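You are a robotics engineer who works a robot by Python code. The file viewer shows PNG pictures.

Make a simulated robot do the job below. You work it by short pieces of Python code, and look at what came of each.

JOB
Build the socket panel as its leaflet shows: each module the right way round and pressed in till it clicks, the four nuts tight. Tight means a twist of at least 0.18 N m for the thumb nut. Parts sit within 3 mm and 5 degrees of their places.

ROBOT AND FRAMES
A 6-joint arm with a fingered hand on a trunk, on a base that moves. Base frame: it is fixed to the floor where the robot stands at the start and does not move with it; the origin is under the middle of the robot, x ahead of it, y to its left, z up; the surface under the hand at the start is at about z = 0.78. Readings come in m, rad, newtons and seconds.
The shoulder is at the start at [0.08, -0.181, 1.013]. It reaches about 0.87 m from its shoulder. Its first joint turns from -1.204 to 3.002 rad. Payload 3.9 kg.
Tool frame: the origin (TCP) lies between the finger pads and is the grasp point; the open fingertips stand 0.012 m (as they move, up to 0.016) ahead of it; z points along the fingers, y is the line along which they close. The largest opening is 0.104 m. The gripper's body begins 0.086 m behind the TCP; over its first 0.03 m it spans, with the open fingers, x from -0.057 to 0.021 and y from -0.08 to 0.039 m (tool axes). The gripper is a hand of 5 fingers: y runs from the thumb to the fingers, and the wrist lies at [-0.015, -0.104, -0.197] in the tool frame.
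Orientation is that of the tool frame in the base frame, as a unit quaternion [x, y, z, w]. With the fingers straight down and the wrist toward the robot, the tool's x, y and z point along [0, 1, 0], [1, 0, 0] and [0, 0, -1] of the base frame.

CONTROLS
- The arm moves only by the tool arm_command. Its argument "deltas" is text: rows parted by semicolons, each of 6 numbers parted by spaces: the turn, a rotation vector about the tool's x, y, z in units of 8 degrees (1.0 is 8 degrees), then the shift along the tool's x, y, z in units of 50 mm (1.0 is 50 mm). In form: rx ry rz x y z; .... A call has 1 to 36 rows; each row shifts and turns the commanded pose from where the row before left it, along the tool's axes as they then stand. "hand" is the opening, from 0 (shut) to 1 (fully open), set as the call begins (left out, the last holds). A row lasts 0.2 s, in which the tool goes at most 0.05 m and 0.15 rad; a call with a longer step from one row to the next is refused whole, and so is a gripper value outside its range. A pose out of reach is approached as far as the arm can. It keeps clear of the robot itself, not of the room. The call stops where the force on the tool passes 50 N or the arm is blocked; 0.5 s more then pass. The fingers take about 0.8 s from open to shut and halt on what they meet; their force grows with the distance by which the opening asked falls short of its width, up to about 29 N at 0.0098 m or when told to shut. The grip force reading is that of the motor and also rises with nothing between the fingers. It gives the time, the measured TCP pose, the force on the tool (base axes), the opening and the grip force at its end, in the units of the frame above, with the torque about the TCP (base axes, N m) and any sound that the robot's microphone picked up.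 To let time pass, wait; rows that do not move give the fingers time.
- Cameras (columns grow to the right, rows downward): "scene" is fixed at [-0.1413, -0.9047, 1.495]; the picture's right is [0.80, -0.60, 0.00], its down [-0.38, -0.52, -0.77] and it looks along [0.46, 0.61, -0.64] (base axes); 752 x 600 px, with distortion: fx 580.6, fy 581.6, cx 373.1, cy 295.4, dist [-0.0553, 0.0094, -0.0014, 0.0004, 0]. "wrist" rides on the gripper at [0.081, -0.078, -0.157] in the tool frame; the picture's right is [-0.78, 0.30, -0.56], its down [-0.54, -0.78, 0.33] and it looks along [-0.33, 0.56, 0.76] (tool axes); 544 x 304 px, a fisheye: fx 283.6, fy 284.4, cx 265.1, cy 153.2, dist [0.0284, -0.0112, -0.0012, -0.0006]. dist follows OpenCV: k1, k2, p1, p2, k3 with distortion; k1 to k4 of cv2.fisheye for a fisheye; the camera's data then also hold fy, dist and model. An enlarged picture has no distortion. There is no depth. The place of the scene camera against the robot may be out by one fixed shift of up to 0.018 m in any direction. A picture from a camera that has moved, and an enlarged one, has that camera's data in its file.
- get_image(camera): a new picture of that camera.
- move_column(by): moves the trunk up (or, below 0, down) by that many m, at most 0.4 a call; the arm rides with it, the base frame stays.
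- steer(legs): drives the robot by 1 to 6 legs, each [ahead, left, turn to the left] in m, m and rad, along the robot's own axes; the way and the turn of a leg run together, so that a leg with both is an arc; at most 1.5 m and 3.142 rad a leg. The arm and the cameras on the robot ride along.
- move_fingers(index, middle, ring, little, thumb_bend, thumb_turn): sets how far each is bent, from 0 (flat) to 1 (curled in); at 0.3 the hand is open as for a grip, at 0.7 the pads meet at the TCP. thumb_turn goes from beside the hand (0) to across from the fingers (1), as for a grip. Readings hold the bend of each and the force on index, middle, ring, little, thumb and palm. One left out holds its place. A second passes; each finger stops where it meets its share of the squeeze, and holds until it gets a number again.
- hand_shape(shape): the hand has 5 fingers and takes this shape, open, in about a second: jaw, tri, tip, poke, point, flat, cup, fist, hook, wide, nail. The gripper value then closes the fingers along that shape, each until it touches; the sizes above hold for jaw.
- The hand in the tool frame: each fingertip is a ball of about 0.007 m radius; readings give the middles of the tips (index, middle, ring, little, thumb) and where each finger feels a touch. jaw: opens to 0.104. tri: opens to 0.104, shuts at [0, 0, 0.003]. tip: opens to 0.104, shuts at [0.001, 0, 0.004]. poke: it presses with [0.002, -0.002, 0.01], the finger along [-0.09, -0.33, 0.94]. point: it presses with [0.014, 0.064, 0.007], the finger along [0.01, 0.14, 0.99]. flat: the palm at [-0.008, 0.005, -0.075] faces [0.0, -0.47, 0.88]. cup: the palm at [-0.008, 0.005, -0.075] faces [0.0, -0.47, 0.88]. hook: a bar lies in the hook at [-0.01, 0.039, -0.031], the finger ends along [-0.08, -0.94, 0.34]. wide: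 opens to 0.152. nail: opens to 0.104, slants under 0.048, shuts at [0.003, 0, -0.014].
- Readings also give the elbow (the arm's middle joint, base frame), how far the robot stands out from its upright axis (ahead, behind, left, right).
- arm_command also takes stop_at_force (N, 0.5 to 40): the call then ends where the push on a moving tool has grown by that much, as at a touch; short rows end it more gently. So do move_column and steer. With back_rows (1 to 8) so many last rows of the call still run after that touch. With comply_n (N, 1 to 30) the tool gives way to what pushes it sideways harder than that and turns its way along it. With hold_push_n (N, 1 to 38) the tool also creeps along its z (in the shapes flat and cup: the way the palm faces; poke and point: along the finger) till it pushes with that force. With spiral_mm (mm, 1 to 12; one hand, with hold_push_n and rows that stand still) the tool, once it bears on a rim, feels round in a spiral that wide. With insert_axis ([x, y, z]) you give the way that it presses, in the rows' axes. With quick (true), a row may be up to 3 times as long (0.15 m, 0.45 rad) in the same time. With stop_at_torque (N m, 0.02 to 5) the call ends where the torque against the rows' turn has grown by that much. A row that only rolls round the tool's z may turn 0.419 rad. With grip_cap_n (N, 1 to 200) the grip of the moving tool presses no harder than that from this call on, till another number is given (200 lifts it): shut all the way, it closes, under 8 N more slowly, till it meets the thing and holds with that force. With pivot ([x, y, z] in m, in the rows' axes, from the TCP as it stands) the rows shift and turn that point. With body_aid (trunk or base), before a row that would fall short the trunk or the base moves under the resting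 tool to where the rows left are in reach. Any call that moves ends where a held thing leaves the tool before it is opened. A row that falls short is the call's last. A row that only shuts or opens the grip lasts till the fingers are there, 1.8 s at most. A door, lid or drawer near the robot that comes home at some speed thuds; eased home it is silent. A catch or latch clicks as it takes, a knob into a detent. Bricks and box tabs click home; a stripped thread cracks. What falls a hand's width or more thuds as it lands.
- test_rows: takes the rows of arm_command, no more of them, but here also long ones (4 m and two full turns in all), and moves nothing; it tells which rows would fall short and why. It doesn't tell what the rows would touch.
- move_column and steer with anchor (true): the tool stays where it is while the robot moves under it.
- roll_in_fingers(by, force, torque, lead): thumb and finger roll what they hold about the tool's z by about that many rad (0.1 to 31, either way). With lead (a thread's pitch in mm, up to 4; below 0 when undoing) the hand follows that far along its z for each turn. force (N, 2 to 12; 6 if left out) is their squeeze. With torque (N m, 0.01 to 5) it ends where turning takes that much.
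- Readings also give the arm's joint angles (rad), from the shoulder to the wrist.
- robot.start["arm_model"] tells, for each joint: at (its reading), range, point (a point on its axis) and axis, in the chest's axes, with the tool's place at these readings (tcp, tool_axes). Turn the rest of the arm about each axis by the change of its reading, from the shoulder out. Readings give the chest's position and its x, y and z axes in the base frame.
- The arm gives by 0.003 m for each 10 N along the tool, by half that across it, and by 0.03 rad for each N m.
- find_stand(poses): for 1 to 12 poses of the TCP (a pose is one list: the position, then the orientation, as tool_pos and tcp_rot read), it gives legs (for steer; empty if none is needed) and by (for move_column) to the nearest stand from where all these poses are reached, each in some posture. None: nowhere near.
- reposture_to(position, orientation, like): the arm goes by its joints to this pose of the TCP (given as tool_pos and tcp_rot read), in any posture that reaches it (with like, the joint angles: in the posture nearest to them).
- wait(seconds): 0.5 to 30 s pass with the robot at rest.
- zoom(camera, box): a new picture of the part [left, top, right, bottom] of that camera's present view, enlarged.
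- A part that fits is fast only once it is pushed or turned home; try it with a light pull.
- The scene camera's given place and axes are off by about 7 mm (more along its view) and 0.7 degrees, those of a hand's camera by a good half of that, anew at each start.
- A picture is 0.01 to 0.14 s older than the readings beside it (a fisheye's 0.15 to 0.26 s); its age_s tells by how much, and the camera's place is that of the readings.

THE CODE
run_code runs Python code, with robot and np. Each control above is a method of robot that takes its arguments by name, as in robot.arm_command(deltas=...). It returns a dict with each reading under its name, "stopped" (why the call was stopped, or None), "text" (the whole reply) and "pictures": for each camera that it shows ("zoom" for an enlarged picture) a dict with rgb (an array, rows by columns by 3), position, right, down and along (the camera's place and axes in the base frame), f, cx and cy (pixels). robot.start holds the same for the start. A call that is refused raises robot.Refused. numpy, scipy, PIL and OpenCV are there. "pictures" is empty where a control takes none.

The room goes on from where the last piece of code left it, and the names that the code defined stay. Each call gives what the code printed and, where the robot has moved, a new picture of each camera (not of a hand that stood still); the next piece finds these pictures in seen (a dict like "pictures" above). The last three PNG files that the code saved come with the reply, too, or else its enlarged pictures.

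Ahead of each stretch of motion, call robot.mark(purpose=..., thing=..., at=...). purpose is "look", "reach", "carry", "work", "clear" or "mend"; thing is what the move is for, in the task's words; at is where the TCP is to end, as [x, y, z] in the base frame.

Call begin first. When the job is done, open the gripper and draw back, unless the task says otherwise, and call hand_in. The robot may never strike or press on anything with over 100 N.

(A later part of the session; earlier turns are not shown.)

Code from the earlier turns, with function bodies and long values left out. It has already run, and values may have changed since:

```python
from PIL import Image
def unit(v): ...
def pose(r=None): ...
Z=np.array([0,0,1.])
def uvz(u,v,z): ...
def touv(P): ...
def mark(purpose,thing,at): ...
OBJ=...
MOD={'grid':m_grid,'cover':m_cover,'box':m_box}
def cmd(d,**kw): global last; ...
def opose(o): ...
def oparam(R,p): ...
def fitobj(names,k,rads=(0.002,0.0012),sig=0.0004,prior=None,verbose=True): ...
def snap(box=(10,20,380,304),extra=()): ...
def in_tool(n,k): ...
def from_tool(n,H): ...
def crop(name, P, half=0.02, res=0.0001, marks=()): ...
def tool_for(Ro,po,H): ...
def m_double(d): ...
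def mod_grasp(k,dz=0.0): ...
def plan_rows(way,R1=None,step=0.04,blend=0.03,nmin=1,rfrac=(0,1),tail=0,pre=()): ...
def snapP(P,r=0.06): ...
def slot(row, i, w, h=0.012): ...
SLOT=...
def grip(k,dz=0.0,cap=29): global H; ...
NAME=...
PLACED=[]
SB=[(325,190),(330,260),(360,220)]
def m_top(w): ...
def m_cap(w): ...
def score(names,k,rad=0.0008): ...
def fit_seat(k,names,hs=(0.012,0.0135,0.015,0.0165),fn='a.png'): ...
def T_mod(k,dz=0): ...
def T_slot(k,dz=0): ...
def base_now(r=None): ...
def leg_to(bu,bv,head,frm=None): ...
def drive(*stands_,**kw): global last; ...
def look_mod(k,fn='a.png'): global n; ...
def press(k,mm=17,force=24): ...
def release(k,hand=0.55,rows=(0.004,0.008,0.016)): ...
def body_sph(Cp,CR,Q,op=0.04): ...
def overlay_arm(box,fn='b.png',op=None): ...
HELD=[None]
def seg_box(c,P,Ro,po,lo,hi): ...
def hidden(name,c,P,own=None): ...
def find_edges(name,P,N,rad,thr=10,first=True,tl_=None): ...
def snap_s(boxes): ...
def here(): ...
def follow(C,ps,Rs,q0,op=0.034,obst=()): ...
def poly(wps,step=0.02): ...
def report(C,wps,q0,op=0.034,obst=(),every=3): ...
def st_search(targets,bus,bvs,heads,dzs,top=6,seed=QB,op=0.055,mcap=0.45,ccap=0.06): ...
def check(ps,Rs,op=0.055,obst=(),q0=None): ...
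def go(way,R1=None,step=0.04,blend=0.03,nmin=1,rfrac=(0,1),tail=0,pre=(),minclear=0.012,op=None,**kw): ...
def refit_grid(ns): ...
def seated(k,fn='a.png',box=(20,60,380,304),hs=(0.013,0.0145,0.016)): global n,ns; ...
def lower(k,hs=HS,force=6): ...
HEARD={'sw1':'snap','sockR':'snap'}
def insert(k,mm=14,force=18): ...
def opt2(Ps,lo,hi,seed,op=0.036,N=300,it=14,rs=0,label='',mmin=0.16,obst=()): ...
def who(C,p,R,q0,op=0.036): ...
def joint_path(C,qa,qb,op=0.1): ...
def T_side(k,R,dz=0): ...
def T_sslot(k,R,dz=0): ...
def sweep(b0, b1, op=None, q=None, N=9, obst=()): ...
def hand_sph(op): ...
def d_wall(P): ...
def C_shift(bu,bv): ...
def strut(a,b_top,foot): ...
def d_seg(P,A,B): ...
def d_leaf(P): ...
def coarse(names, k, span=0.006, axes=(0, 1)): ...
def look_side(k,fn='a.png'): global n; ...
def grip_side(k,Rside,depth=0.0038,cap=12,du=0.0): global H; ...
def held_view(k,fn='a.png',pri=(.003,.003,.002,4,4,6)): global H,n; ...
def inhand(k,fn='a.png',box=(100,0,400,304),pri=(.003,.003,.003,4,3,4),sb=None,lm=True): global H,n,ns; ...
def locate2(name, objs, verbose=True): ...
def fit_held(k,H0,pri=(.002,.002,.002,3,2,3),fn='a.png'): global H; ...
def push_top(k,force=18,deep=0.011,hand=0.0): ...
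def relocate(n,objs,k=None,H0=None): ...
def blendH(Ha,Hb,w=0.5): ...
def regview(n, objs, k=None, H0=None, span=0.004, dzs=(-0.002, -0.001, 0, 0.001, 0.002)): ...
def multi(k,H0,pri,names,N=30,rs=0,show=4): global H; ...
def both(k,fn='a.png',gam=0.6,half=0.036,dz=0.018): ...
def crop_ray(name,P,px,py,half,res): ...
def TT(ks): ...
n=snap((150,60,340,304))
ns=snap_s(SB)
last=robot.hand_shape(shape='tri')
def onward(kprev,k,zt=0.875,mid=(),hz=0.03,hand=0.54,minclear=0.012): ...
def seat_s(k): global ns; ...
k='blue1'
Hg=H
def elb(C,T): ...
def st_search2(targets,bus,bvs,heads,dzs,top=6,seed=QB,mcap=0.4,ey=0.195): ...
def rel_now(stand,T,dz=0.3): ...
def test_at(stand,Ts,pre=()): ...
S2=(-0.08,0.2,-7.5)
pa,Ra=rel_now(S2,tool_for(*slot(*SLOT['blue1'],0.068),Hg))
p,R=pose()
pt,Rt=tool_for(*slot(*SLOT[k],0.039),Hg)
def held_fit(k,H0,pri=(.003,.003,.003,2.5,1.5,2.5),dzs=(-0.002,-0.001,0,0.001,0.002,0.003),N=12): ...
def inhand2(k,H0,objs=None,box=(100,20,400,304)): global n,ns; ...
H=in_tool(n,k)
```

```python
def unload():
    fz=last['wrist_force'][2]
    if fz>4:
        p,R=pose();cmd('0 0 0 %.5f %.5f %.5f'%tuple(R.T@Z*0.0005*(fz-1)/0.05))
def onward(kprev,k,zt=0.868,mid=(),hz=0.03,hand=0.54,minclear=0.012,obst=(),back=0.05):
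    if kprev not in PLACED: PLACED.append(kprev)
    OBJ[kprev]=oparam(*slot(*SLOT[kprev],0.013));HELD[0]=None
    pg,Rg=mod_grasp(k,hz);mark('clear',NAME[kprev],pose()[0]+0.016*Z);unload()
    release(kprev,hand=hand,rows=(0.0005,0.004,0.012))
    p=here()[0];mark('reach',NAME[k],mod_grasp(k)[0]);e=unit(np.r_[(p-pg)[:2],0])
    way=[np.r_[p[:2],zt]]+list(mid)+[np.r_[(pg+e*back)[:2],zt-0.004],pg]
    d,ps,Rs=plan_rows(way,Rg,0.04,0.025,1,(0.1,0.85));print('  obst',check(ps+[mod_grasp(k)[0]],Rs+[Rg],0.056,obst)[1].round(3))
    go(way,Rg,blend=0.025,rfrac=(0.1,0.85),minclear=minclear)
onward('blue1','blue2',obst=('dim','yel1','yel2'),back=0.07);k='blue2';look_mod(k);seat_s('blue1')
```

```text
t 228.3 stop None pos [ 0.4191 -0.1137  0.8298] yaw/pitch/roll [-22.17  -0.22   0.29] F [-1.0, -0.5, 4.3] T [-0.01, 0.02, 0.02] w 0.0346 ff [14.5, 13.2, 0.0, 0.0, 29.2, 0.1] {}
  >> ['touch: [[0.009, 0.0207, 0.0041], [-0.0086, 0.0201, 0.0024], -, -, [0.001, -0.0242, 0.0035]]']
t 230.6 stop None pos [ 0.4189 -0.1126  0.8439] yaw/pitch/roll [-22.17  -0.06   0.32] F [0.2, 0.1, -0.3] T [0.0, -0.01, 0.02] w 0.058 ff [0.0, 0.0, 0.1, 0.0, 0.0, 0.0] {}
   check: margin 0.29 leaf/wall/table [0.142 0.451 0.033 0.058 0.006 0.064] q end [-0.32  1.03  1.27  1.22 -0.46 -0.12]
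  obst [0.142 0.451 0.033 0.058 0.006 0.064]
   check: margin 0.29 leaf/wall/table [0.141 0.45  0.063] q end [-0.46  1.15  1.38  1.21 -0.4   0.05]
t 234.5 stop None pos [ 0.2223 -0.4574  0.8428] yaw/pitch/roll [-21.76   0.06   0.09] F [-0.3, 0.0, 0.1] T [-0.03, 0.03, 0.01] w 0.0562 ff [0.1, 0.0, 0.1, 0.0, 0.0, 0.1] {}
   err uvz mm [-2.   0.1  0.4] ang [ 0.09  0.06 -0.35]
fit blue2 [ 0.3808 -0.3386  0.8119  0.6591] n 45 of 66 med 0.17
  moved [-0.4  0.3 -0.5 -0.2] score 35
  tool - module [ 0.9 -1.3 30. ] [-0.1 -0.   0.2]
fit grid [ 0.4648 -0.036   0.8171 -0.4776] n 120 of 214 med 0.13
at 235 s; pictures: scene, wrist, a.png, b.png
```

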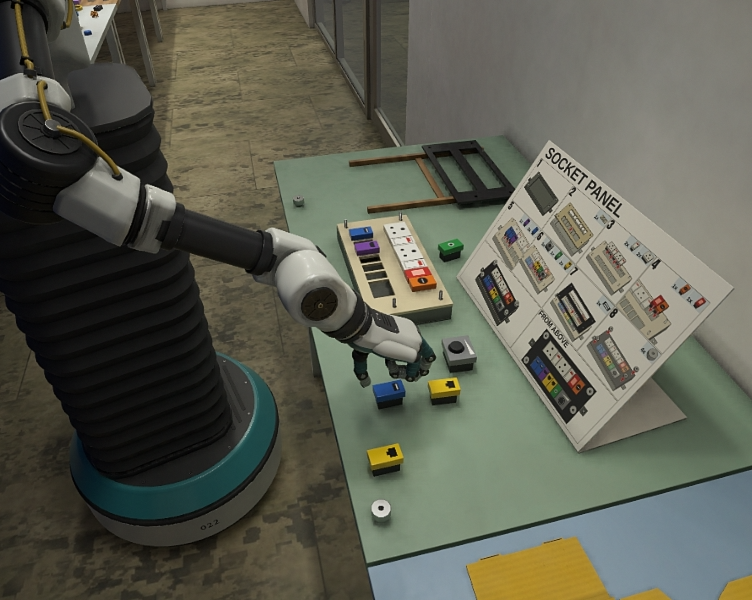

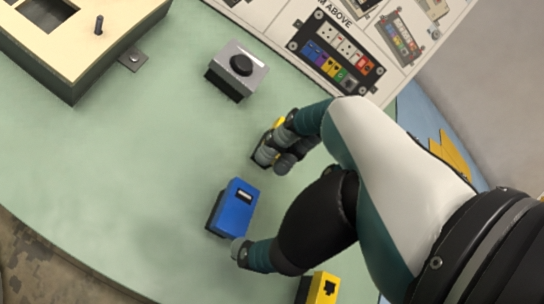

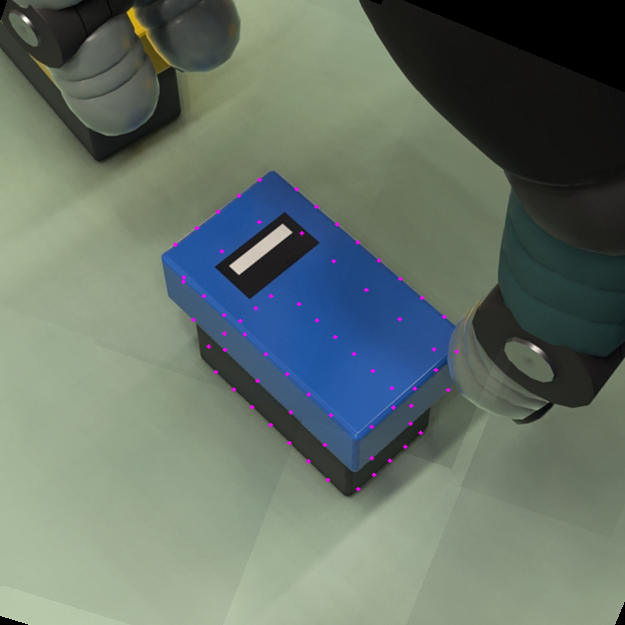

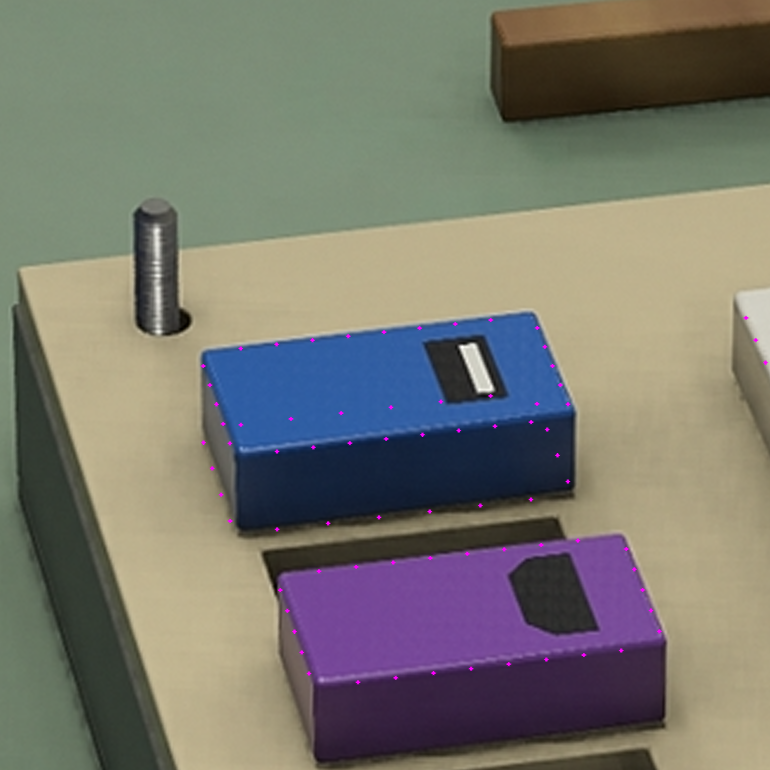

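```python
def carry2(k,h=0.007,z1=0.846,via=(),zt=0.885,obst=(),minclear=0.012):
    pt,Rt=tool_for(*slot(*SLOT[k],0.032+h),H);p0=here()[0];mark('carry',NAME[k],pt-(0.02+h)*Z)
    way=[np.r_[p0[:2],z1]]+list(via)+[np.r_[pt[:2],zt],np.r_[pt[:2],pt[2]+0.012],pt]
    d,ps,Rs=plan_rows(way,Rt,0.04,0.025,1,(0.1,0.8));print('  obst',check(ps,Rs,0.046,obst)[1].round(3))
    go(way,Rt,blend=0.025,rfrac=(0.1,0.8),minclear=minclear,op=0.046)
grip(k,0.001);Hg=H
carry2(k,via=[uvz(0.395,-0.245,0.885)],obst=('dim','yel1'))
inhand2(k,Hg)
```

```text
check: margin 0.33 leaf/wall/table [0.169 0.497 0.034] q end [-0.34  1.04  1.28  1.2  -0.45 -0.08]
t 235.4 stop None pos [ 0.2238 -0.4568  0.8145] yaw/pitch/roll [-21.6    0.06   0.09] F [0.3, -0.6, -1.2] T [-0.01, 0.01, 0.0] w 0.0562 ff [0.0, 0.0, 0.0, 0.0, 0.0, 0.1] {}
   err uvz mm [-0.4  0.9  1.6] ang [0.09 0.06 0.04]
t 237.0 stop None pos [ 0.2241 -0.4565  0.8144] yaw/pitch/roll [-21.6    0.06   0.09] F [-1.2, -0.6, -0.3] T [0.0, 0.0, 0.0] w 0.0347 ff [13.7, 13.5, 0.1, 0.0, 27.2, 0.0] {}
  >> ['mean force: [0.1, 0.07, -0.13]', 'touch: [[0.0089, 0.0214, 0.0036], [-0.0102, 0.0213, 0.0042], -, -, [0.0, -0.0235, 0.0027]]']
[[0.0083, 0.0254, 0.0044], [-0.0097, 0.0252, 0.0044], [-0.0243, -0.0071, -0.0596], [-0.0352, -0.0075, -0.0654], [0.0, -0.028, 0.003]]
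   check: margin 0.23 leaf/wall/table [0.153 0.457 0.053 0.067 0.025] q end [ 0.02  0.12  1.78 -0.06 -1.18  0.3 ]
  obst [0.153 0.457 0.053 0.067 0.025]
   check: margin 0.23 leaf/wall/table [0.153 0.457 0.053] q end [ 0.02  0.12  1.78 -0.06 -1.18  0.3 ]
t 240.6 stop None pos [ 0.4071 -0.1346  0.8555] yaw/pitch/roll [-22.75   0.03  -0.16] F [1.0, 1.4, -0.3] T [0.03, -0.03, -0.02] w 0.0341 ff [14.0, 14.2, 0.0, 0.1, 28.4, 0.0] {}
  >> ['touch: [[0.0082, 0.022, 0.0039], [-0.0097, 0.0218, 0.0046], -, -, [-0.0007, -0.0225, 0.0032]]']
   err uvz mm [-1.6  0.7 -1.6] ang [-0.16  0.03  0.03]
fit grid [ 0.4648 -0.036   0.8171 -0.4834] n 109 of 214 med 0.12
  best [ 0.88  1.6  -1.8   2.  ] per dz [np.float64(0.69), np.float64(0.72), np.float64(0.79), np.float64(0.88), np.float64(0.88), np.float64(0.79)]
  reg 101 0.46 [ 2.9 -0.8 -0.2 -0.6  0.3 -2.2] view - reading [0.8 0.4 0.1]
  coarse [30, 37, 31, 28, 30, 29]
  sc 40.7 top [-2.  -2.1 36.3] bottom [-2.06 -2.75  4.33] yaw,tilts [ 0.3 -1.2  0.2]
  sc 40.4 top [-2.3 -2.1 36.2] bottom [-2.03 -2.79  4.22] yaw,tilts [ 0.6 -1.2 -0.5]
  sc 39.4 top [-1.9 -2.1 36.3] bottom [-2.07 -2.74  4.33] yaw,tilts [ 0.3 -1.2  0.4]
  H [-3.2 -1.2  2.2]
at 241 s; pictures: scene, wrist, a.png
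```

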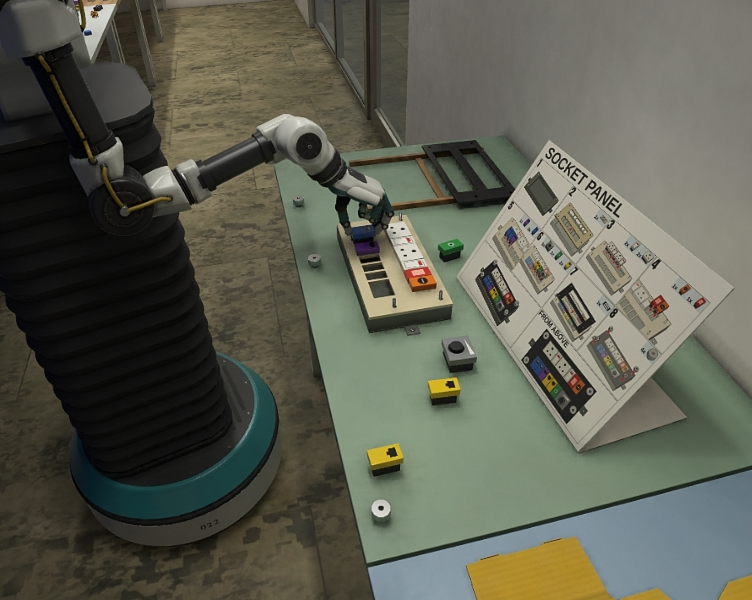

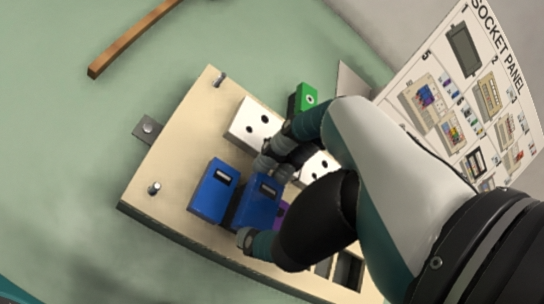

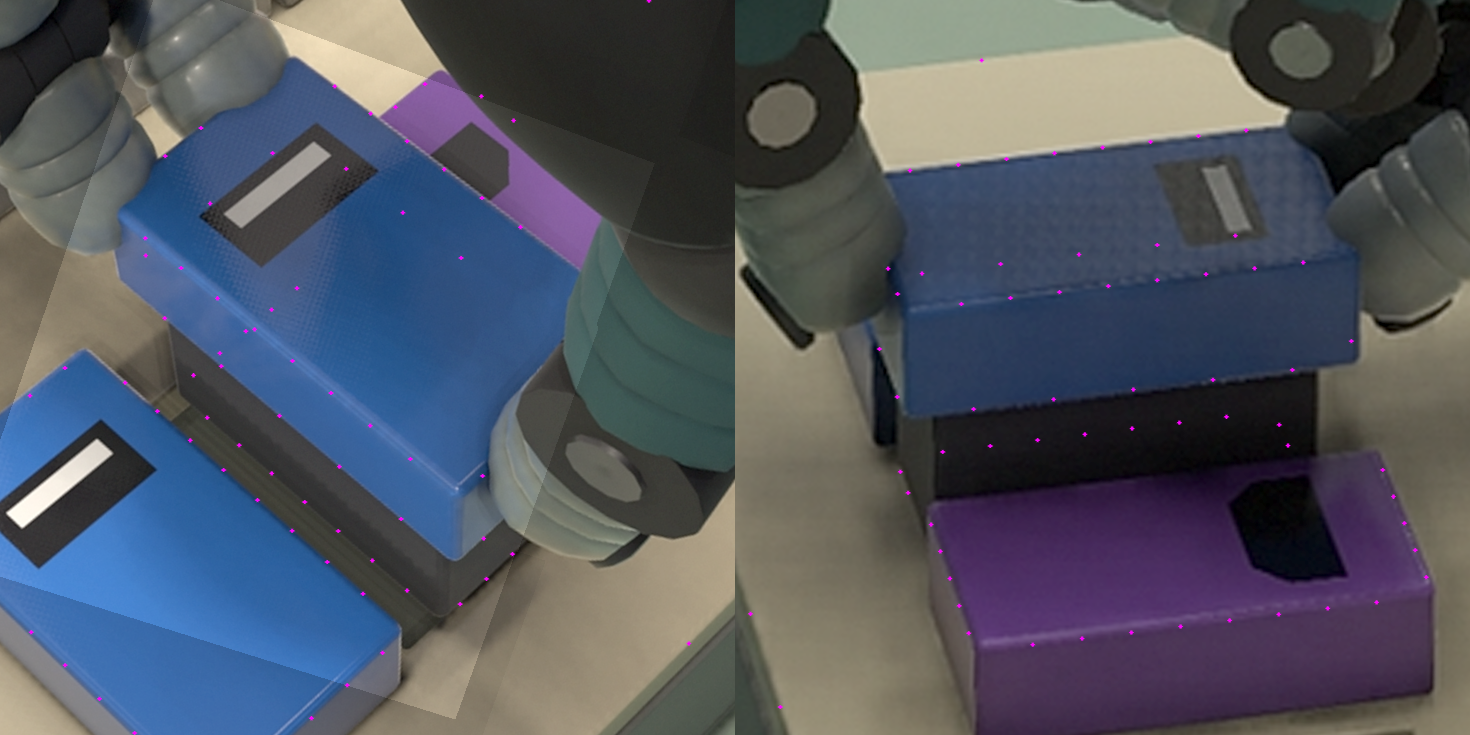

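```python
def insert(k,mm=14,force=18):
    h0=(opose(OBJ[k])[1]-slot(*SLOT[k],0)[1])[2];a=min(h0,0.039)
    h=lower(k,hs=(a-0.0003,(a+0.034)/2,0.0335,0.031,0.027,0.023,0.018,0.015,0.012));hd=last.get('heard')
    if h>0.023: print('NOT IN');return False
    press(k,mm,force);hd=hd or last.get('heard');HEARD[k]=hd
    if not hd: print('NO SNAP');return False
    return True
ok=insert(k)
```

```text
t 243.0 stop stopped in row 9: the force on the tool changed by as much as was asked; the commanded pose now lies on the row's line, as far along as the tool got pos [ 0.4085 -0.1343  0.838 ] yaw/pitch/roll [-23.25  -0.8    1.08] F [1.5, 0.7, -0.2] T [-0.02, -0.03, 0.0] w 0.0338 ff [14.3, 14.6, 0.1, 0.0, 28.3, 0.0] {}
  >> ['touch: [[0.0083, 0.022, 0.0041], [-0.01, 0.022, 0.0035], -, -, [-0.0009, -0.022, 0.003]]', "stopped in row 9: the force on the tool changed by as much as was asked; the commanded pose now lies on the row's line, as far along as the tool got"]
  top above grid about 18.6
t 244.4 stop None pos [ 0.4094 -0.1332  0.8323] yaw/pitch/roll [-23.25  -0.83   0.82] F [-1.0, 2.6, 12.2] T [0.05, 0.06, 0.01] w 0.034 ff [14.0, 14.3, 0.0, 0.0, 29.9, 0.0] {'heard': 'snap'}
  >> ['touch: [[0.0085, 0.0214, 0.0044], [-0.0105, 0.021, 0.0037], -, -, [-0.0009, -0.0234, 0.003]]', 'heard: snap']
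  top above grid about 12.9 heard snap
at 244 s; pictures: scene, wrist
```

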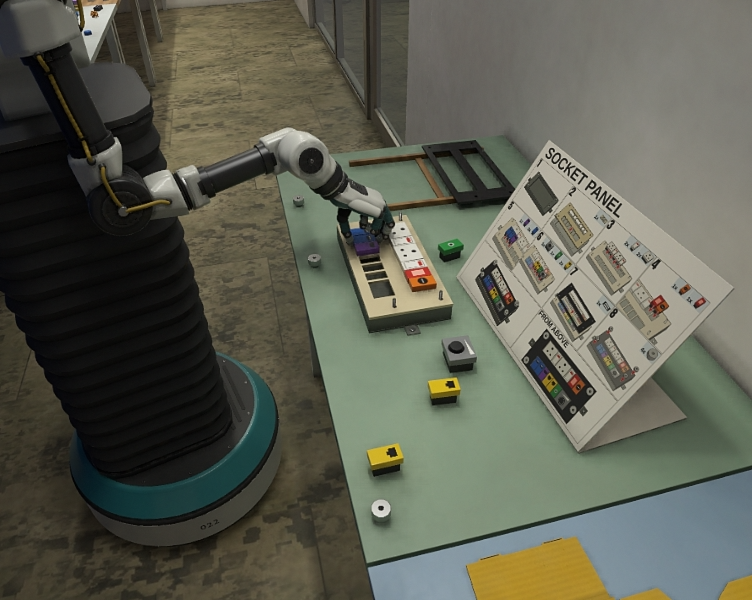

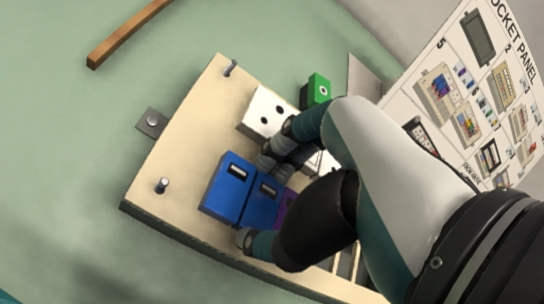

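```python
onward('blue2','yel1',obst=('dim','yel2'),back=0.05,mid=[uvz(0.44,-0.2,0.868)]);k='yel1';look_mod(k);seat_s('blue2')
```

```text
t 244.9 stop None pos [ 0.4094 -0.1331  0.8327] yaw/pitch/roll [-23.25  -0.51   0.89] F [0.0, 3.4, 4.8] T [0.02, 0.02, -0.01] w 0.034 ff [14.1, 14.2, 0.0, 0.1, 29.4, 0.1] {}
  >> ['touch: [[0.0079, 0.0209, 0.0034], [-0.0091, 0.0214, 0.0032], -, -, [-0.0011, -0.0245, 0.0027]]']
t 247.5 stop None pos [ 0.4076 -0.1345  0.847 ] yaw/pitch/roll [-23.25  -0.29   1.02] F [-0.6, 0.3, 0.2] T [-0.01, -0.02, -0.03] w 0.0567 ff [0.0, 0.0, 0.0, 0.0, 0.0, 0.0] {}
   check: margin 0.50 leaf/wall/table [0.092 0.415 0.033 0.036 0.094] q end [ 0.25  0.83  0.8   1.06 -0.67 -0.35]
  obst [0.092 0.415 0.033 0.036 0.094]
   check: margin 0.53 leaf/wall/table [0.106 0.415 0.063] q end [ 0.14  0.9   0.97  1.04 -0.7  -0.19]
t 250.7 stop None pos [ 0.2983 -0.5045  0.839 ] yaw/pitch/roll [-2.723e+01 -2.600e-01  2.000e-02] F [0.2, 0.0, 0.7] T [-0.02, -0.01, 0.0] w 0.0563 ff [0.0, 0.0, 0.0, 0.0, 0.1, 0.0] {}
   err uvz mm [ 3.9  0.1 -3. ] ang [ 0.02 -0.26  0.59]
fit yel1 [ 0.465  -0.3547  0.8118 -5.6279] n 42 of 66 med 0.34
  moved [ 1.5 -1.  -0.2 -0.1] score 32
  tool - module [ 5.4 -0.  27.6] [ 0.6 -0.2 -0. ]
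fit grid [ 0.4648 -0.0363  0.8171 -0.4794] n 47 of 214 med 0.37
at 251 s; pictures: scene, wrist, a.png, b.png
```

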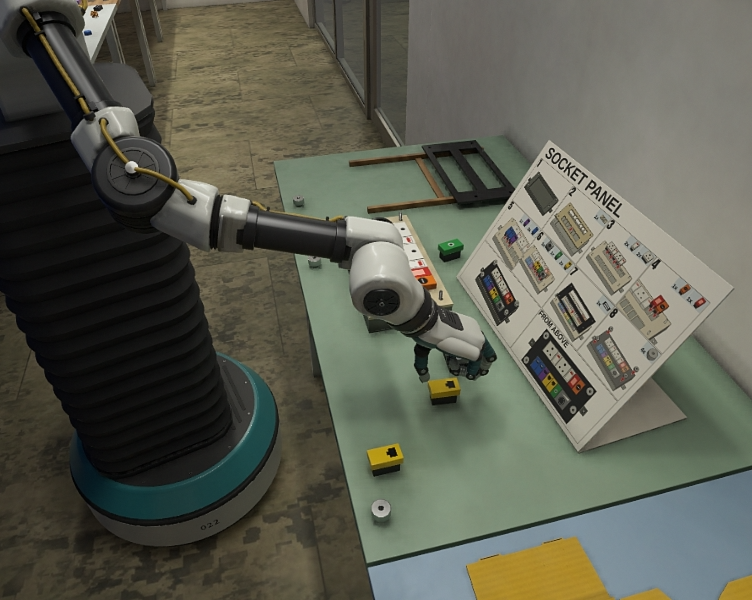

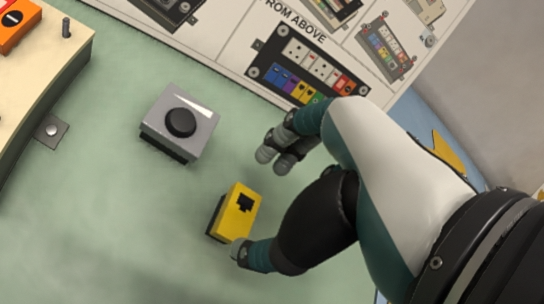

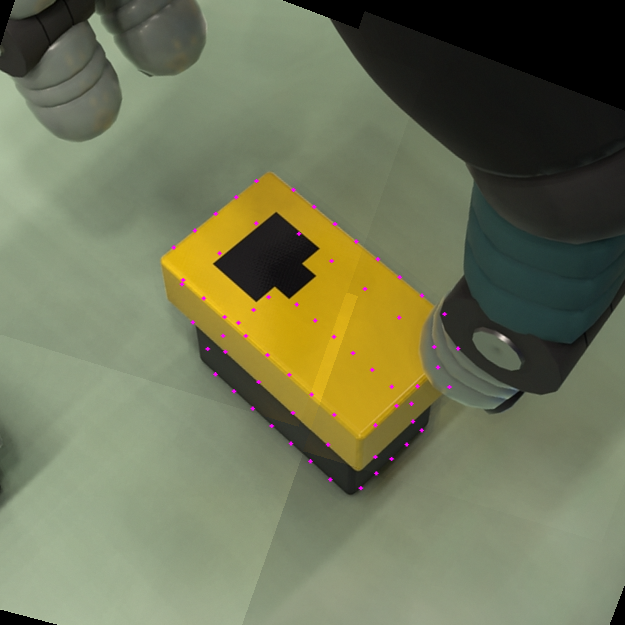

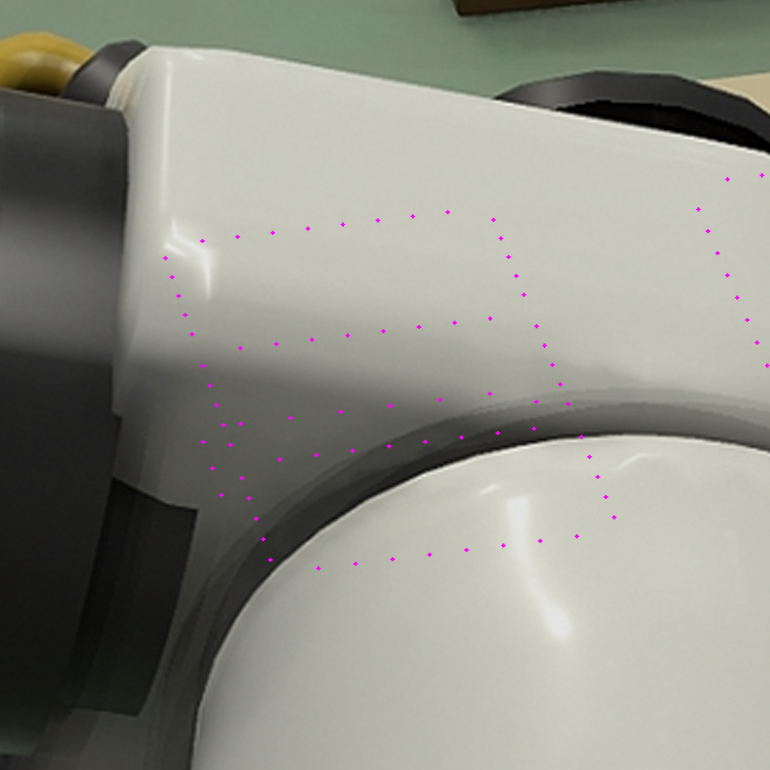

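```python
def grip(k,dz=0.0,cap=29,**kw):
    global H
    pgr,Rgr=mod_grasp(k,dz)
    go([pgr+0.015*Z,pgr],Rgr,step=0.014,nmin=2,blend=0.004,rfrac=(0,0.5),**kw)
    Ro,po=opose(OBJ[k]);H=(Rgr.T@Ro,Rgr.T@(po-pgr))
    cmd('0 0 0 0 0 0',hand=0.0,grip_cap_n=cap);print(last['fingertips'])
grip(k,0.001);Hg=H
carry2(k,z1=0.86,via=[uvz(0.44,-0.27,0.885)],obst=('dim',),h=0.008)
inhand2(k,Hg)
```

```text
check: margin 0.52 leaf/wall/table [0.091 0.413 0.034] q end [ 0.24  0.84  0.82  1.05 -0.67 -0.33]
t 252.3 stop None pos [ 0.2912 -0.503   0.8142] yaw/pitch/roll [-2.815e+01  2.000e-02  2.600e-01] F [0.4, 0.3, -0.6] T [-0.01, -0.01, 0.01] w 0.0563 ff [0.0, 0.1, 0.0, 0.0, 0.1, 0.0] {}
   err uvz mm [-4.8 -0.1  1.4] ang [ 0.26  0.02 -0.22]
t 253.8 stop None pos [ 0.2912 -0.5032  0.8143] yaw/pitch/roll [-2.815e+01  2.000e-02  2.600e-01] F [-0.5, 0.3, -0.4] T [-0.03, 0.01, 0.02] w 0.0343 ff [14.3, 14.3, 0.0, 0.0, 28.7, 0.1] {}
  >> ['mean force: [-0.1, 0.17, 0.09]', 'touch: [[0.0109, 0.0224, 0.0041], [-0.0083, 0.0222, 0.0034], -, -, [0.0007, -0.0238, 0.0031]]']
[[0.0097, 0.0258, 0.0041], [-0.0081, 0.0263, 0.0036], [-0.0258, -0.0071, -0.0601], [-0.0354, -0.0074, -0.0667], [0.0013, -0.0275, 0.0027]]
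   check: margin 0.43 leaf/wall/table [0.108 0.423 0.053 0.045] q end [-0.03  0.29  1.8   0.09 -1.15  0.35]
  obst [0.108 0.423 0.053 0.045]
   check: margin 0.43 leaf/wall/table [0.108 0.423 0.053] q end [-0.03  0.29  1.8   0.09 -1.15  0.35]
t 257.5 stop None pos [ 0.3888 -0.1822  0.8562] yaw/pitch/roll [-22.84  -0.16  -0.03] F [-0.8, 0.2, -0.1] T [0.02, -0.01, 0.0] w 0.0342 ff [14.2, 14.2, 0.0, 0.0, 28.4, 0.1] {}
  >> ['touch: [[0.0093, 0.0217, 0.0039], [-0.0084, 0.0211, 0.0034], -, -, [0.001, -0.0223, 0.0029]]']
   err uvz mm [-0.1  2.  -1.9] ang [-0.03 -0.16 -0.06]
fit grid [ 0.4648 -0.0365  0.8171 -0.4883] n 102 of 214 med 0.16
  best [0.93 1.   0.2  0.  ] per dz [np.float64(0.84), np.float64(0.92), np.float64(0.93), np.float64(0.83), np.float64(0.78), np.float64(0.68)]
  reg 197 0.6 [ 1.6  1.2 -0.2 -0.6  1.2  0.1] view - reading [ 1.6  0.  -0.1]
  coarse [32, 43, 39, 29, 33, 29]
  sc 30.6 top [ 1.3  2.8 37.3] bottom [1.6 2.5 5.3] yaw,tilts [-0.4 -0.5 -0.5]
  sc 29.9 top [ 1.2  2.1 36.6] bottom [1.14 3.64 4.67] yaw,tilts [-0.7  2.8  0.2]
  sc 29.0 top [ 0.4  2.6 37.4] bottom [1.03 3.47 5.39] yaw,tilts [-0.3  1.6 -1.2]
  H [ 0.3 -0.5  1.8]
at 258 s; pictures: scene, wrist, a.png
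```

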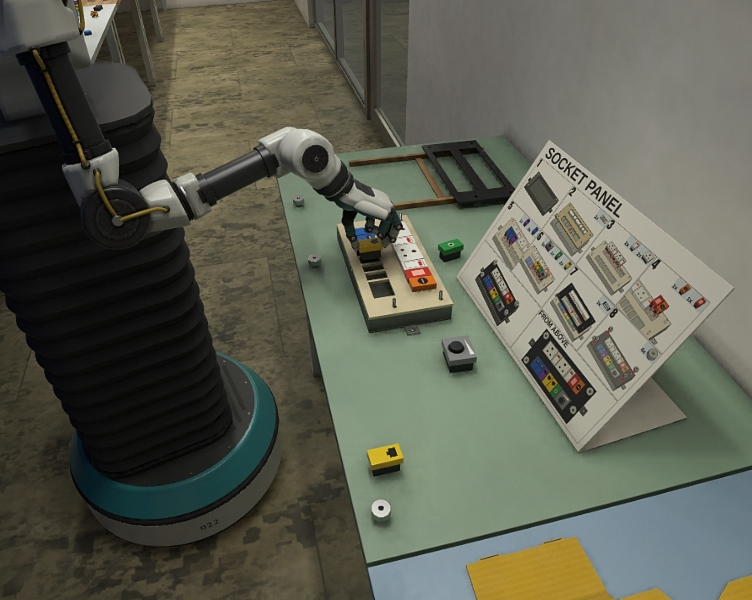

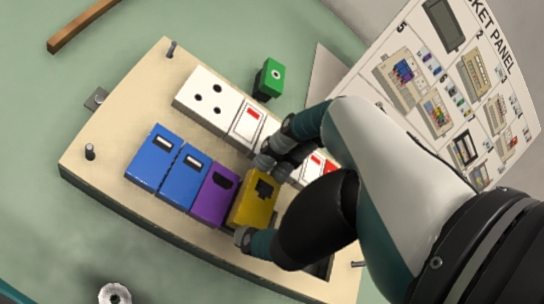

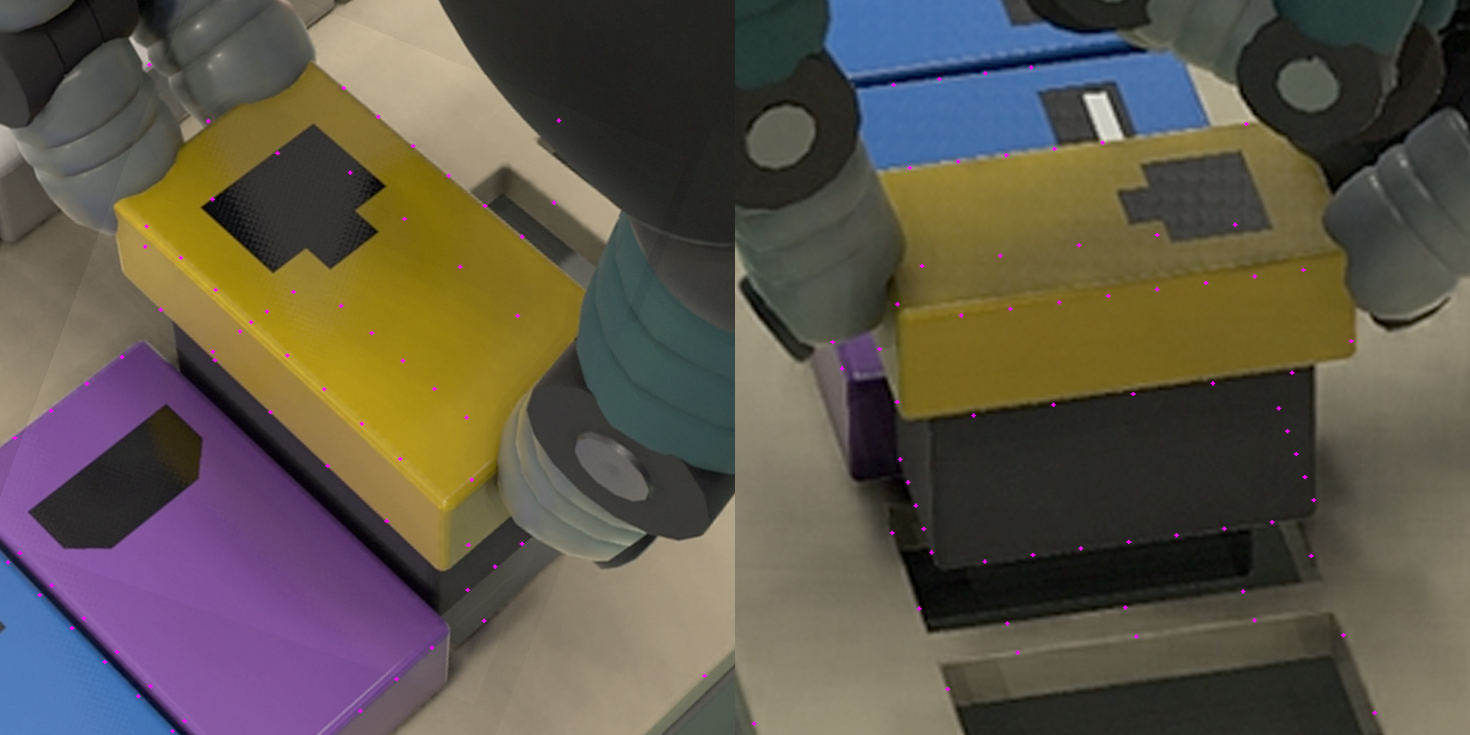

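```python
def multi2(k,x0,pri,names,N=40,rs=1,show=4,sp=(.0006,.0008,.0008,.7,1.5,.7)):
    global H
    rs=np.random.RandomState(rs);res=[]
    for i in range(N):
        OBJ[k]=x0+rs.randn(6)*sp*(i>0);fitobj(names,k,(0.001,0.0007),sig=0.0006,prior=(x0,np.array(pri)),verbose=False);res.append((score(names,k),OBJ[k].copy()))
    res.sort(key=lambda x:-x[0]);Rs_,ps_=slot(*SLOT[k],0)
    for s,o in res[:show]:
        Ro,po=opose(o);print('  sc %.1f'%s,'top',((po-ps_)@Rs_*1000).round(1),'bottom',((po-0.032*Ro[:,2]-ps_)@Rs_*1000).round(2),'yaw,tilts',(o[3:]-[OBJ['grid'][3],0,0]).round(1))
    OBJ[k]=np.mean([o for s,o in res[:3] if s>res[0][0]-2],0);H=in_tool(names[0],k);print('  H',(H[1]*1000).round(1))
x0=OBJ[k].copy();x0[4:]=[-0.7,0];x0[1]+=0.0005;x0[2]+=0.0004
multi2(k,x0,(.003,.003,.003,2.5,2.5,2.5),[n,ns]);both(k,gam=0.75)
```

```text
sc 31.9 top [ 1.1  2.9 37.4] bottom [0.85 2.37 5.39] yaw,tilts [-0.6 -0.9  0.5]
  sc 29.7 top [ 0.5  2.6 37.3] bottom [0.99 3.   5.34] yaw,tilts [-0.   0.7 -0.8]
  sc 28.8 top [ 0.7  2.1 37.7] bottom [0.83 1.48 5.74] yaw,tilts [-0.2 -1.2 -0.2]
  sc 28.8 top [ 0.5  2.6 37.3] bottom [1.04 3.03 5.26] yaw,tilts [-0.   0.8 -1. ]
  H [ 0.7 -0.4  1.6]
at 258 s; pictures: a.png
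```

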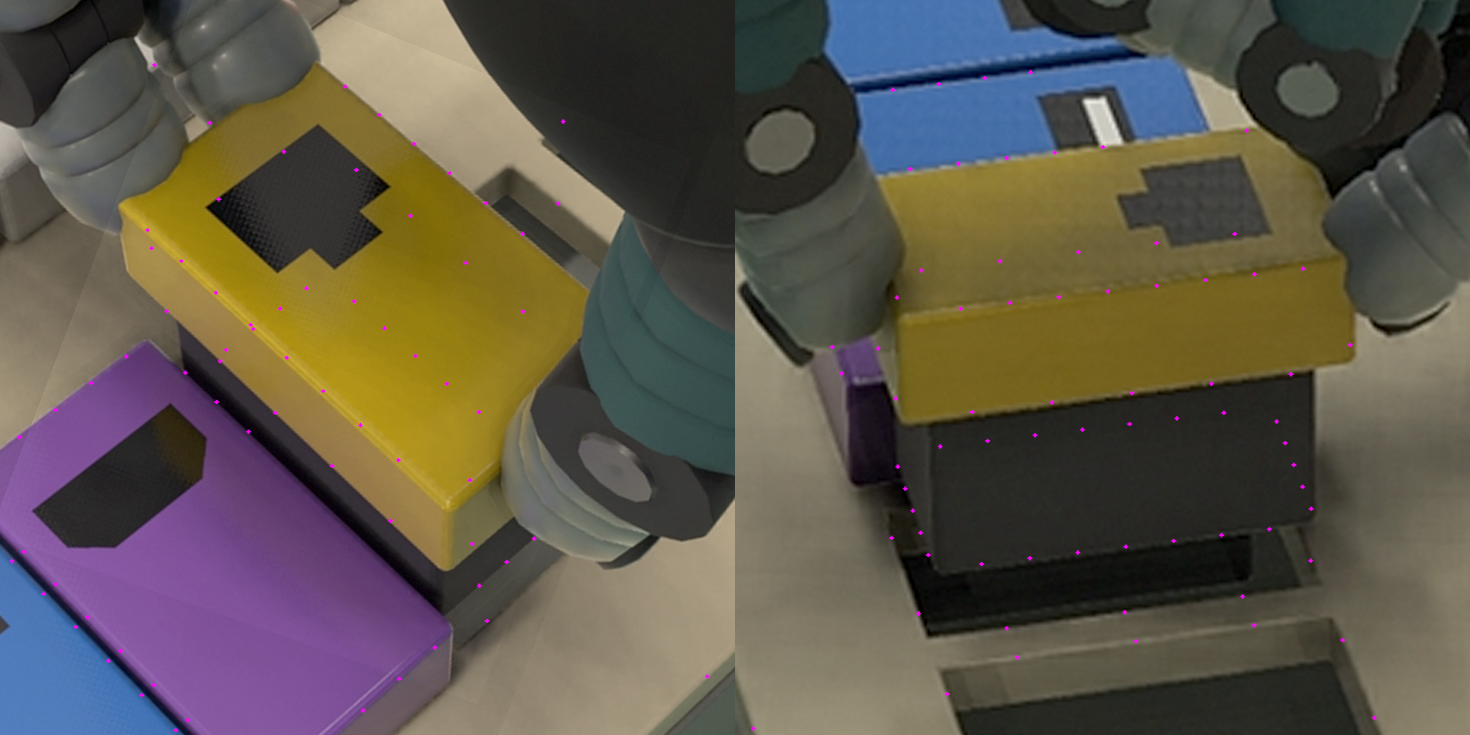

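```python
ok=insert(k)
```

```text
t 259.9 stop stopped in row 9: the force on the tool changed by as much as was asked; the commanded pose now lies on the row's line, as far along as the tool got pos [ 0.3874 -0.1839  0.8366] yaw/pitch/roll [-22.33  -0.57   0.38] F [-1.0, 1.4, 0.1] T [0.03, -0.01, -0.05] w 0.0346 ff [14.8, 13.8, 0.0, 0.1, 28.7, 0.1] {}
  >> ['touch: [[0.0079, 0.0218, 0.0043], [-0.0103, 0.0222, 0.0037], -, -, [0.0001, -0.023, 0.0037]]', "stopped in row 9: the force on the tool changed by as much as was asked; the commanded pose now lies on the row's line, as far along as the tool got"]
  top above grid about 17.9
t 261.4 stop None pos [ 0.3882 -0.1837  0.8328] yaw/pitch/roll [-22.33  -1.05   0.29] F [-1.2, 3.1, 12.5] T [0.06, 0.1, -0.01] w 0.0346 ff [14.4, 14.1, 0.0, 0.0, 30.7, 0.0] {'heard': 'snap'}
  >> ['touch: [[0.0078, 0.0222, 0.0044], [-0.0104, 0.0219, 0.0048], -, -, [-0.0006, -0.0231, 0.0032]]', 'heard: snap']
  top above grid about 14.1 heard snap
at 261 s; pictures: scene, wrist
```

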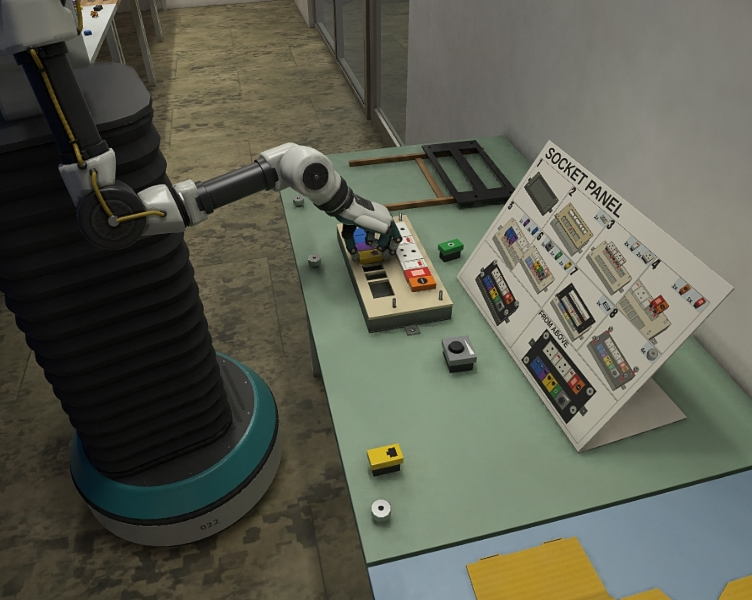

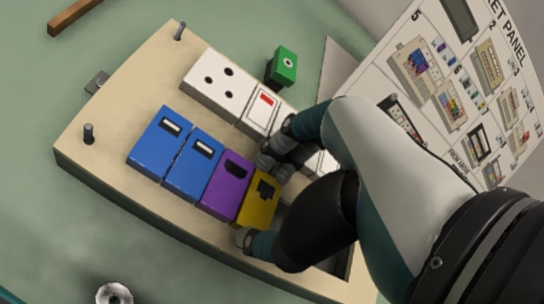

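```python
def level(k):
    global n,ns
    n=snap((100,20,400,304));ns=snap_s(SB);OBJ[k]=oparam(*slot(*SLOT[k],0.013));refit_grid(ns);regview(n,['grid']+PLACED,k,H)
    m0=MOD[k];fit_seat(k,[n,ns],hs=(0.012,0.013,0.0145),fn=None);MOD[k]=m0
    po=opose(OBJ[k])[1];Image.fromarray(np.hstack([crop(v_,po,0.04,0.00011)[:720,:720] for v_ in(n,ns)])).save('a.png')
level(k)
```

```text
fit grid [ 0.4642 -0.0365  0.8171 -0.4699] n 93 of 214 med 0.13
  best [ 0.94  1.4  -0.4   1.  ] per dz [np.float64(0.83), np.float64(0.8), np.float64(0.92), np.float64(0.94), np.float64(0.88)]
  reg 178 0.78 [ 2.3  1.4  0.3 -0.4  1.2 -1.2] view - reading [ 0.9 -0.7 -1.9]
  seat yel1 score 25 top - window [ 0.29 -0.3  13.15] yaw,tilts [0.9 0.7 0.3]
at 261 s; pictures: a.png
```

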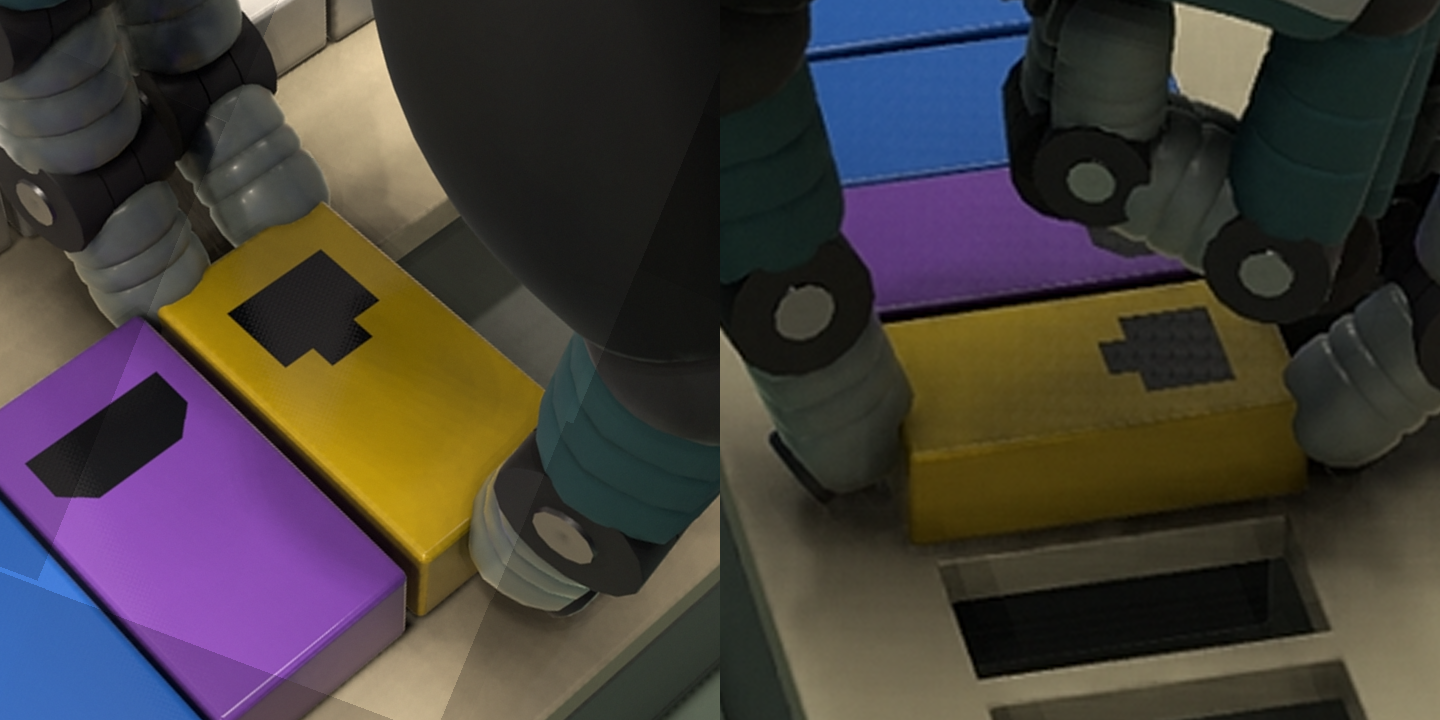

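```python
onward('yel1','yel2',obst=('dim',),back=0.08,mid=[uvz(0.41,-0.2,0.868)]);k='yel2'
n=snapP(mod_grasp(k)[0],0.045);print(coarse([n],k));look_mod(k);nC=snap((200,220,340,304))
```

```text
t 261.9 stop None pos [ 0.3882 -0.1838  0.8332] yaw/pitch/roll [-22.33  -0.73   0.35] F [-1.2, 4.3, 5.3] T [0.03, 0.07, -0.01] w 0.0349 ff [13.9, 13.6, 0.0, 0.0, 30.6, 0.1] {}
  >> ['touch: [[0.0082, 0.0215, 0.0036], [-0.0098, 0.0216, 0.0037], -, -, [-0.0007, -0.0238, 0.0031]]']
t 264.9 stop None pos [ 0.3866 -0.1852  0.8463] yaw/pitch/roll [-22.33  -0.7    0.19] F [-0.2, -0.4, 0.2] T [0.03, 0.0, 0.01] w 0.0566 ff [0.0, 0.0, 0.0, 0.0, 0.0, 0.1] {}
   check: margin 0.04 leaf/wall/table [0.135 0.454 0.032 0.071] q end [-0.05  1.06  0.7   1.8  -0.65 -0.89]
  obst [0.135 0.454 0.032 0.071]
   check: margin 0.04 leaf/wall/table [0.135 0.453 0.062] q end [-0.27  1.17  0.9   1.9  -0.56 -0.74]
t 269.0 stop None pos [ 0.1503 -0.545   0.8386] yaw/pitch/roll [-24.24   0.09   0.35] F [0.5, 0.4, -0.5] T [0.01, 0.04, 0.01] w 0.0563 ff [0.0, 0.0, 0.0, 0.1, 0.1, 0.0] {}
   err uvz mm [ 0.   1.7 -2.8] ang [ 0.35  0.09 -0.01]
(np.float64(40.99246264516718), np.float64(-0.0009000000000000015), np.float64(-1.734723475976807e-18))
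fit yel2 [ 0.3453 -0.4491  0.8111  0.5145] n 42 of 66 med 0.43
  moved [ 0.3 -0.2 -0.4  2.4] score 32
  tool - module [ 3.1  0.2 27.3] [-2.5 -0.1  0.2]
at 269 s; pictures: scene, wrist, a.png
```

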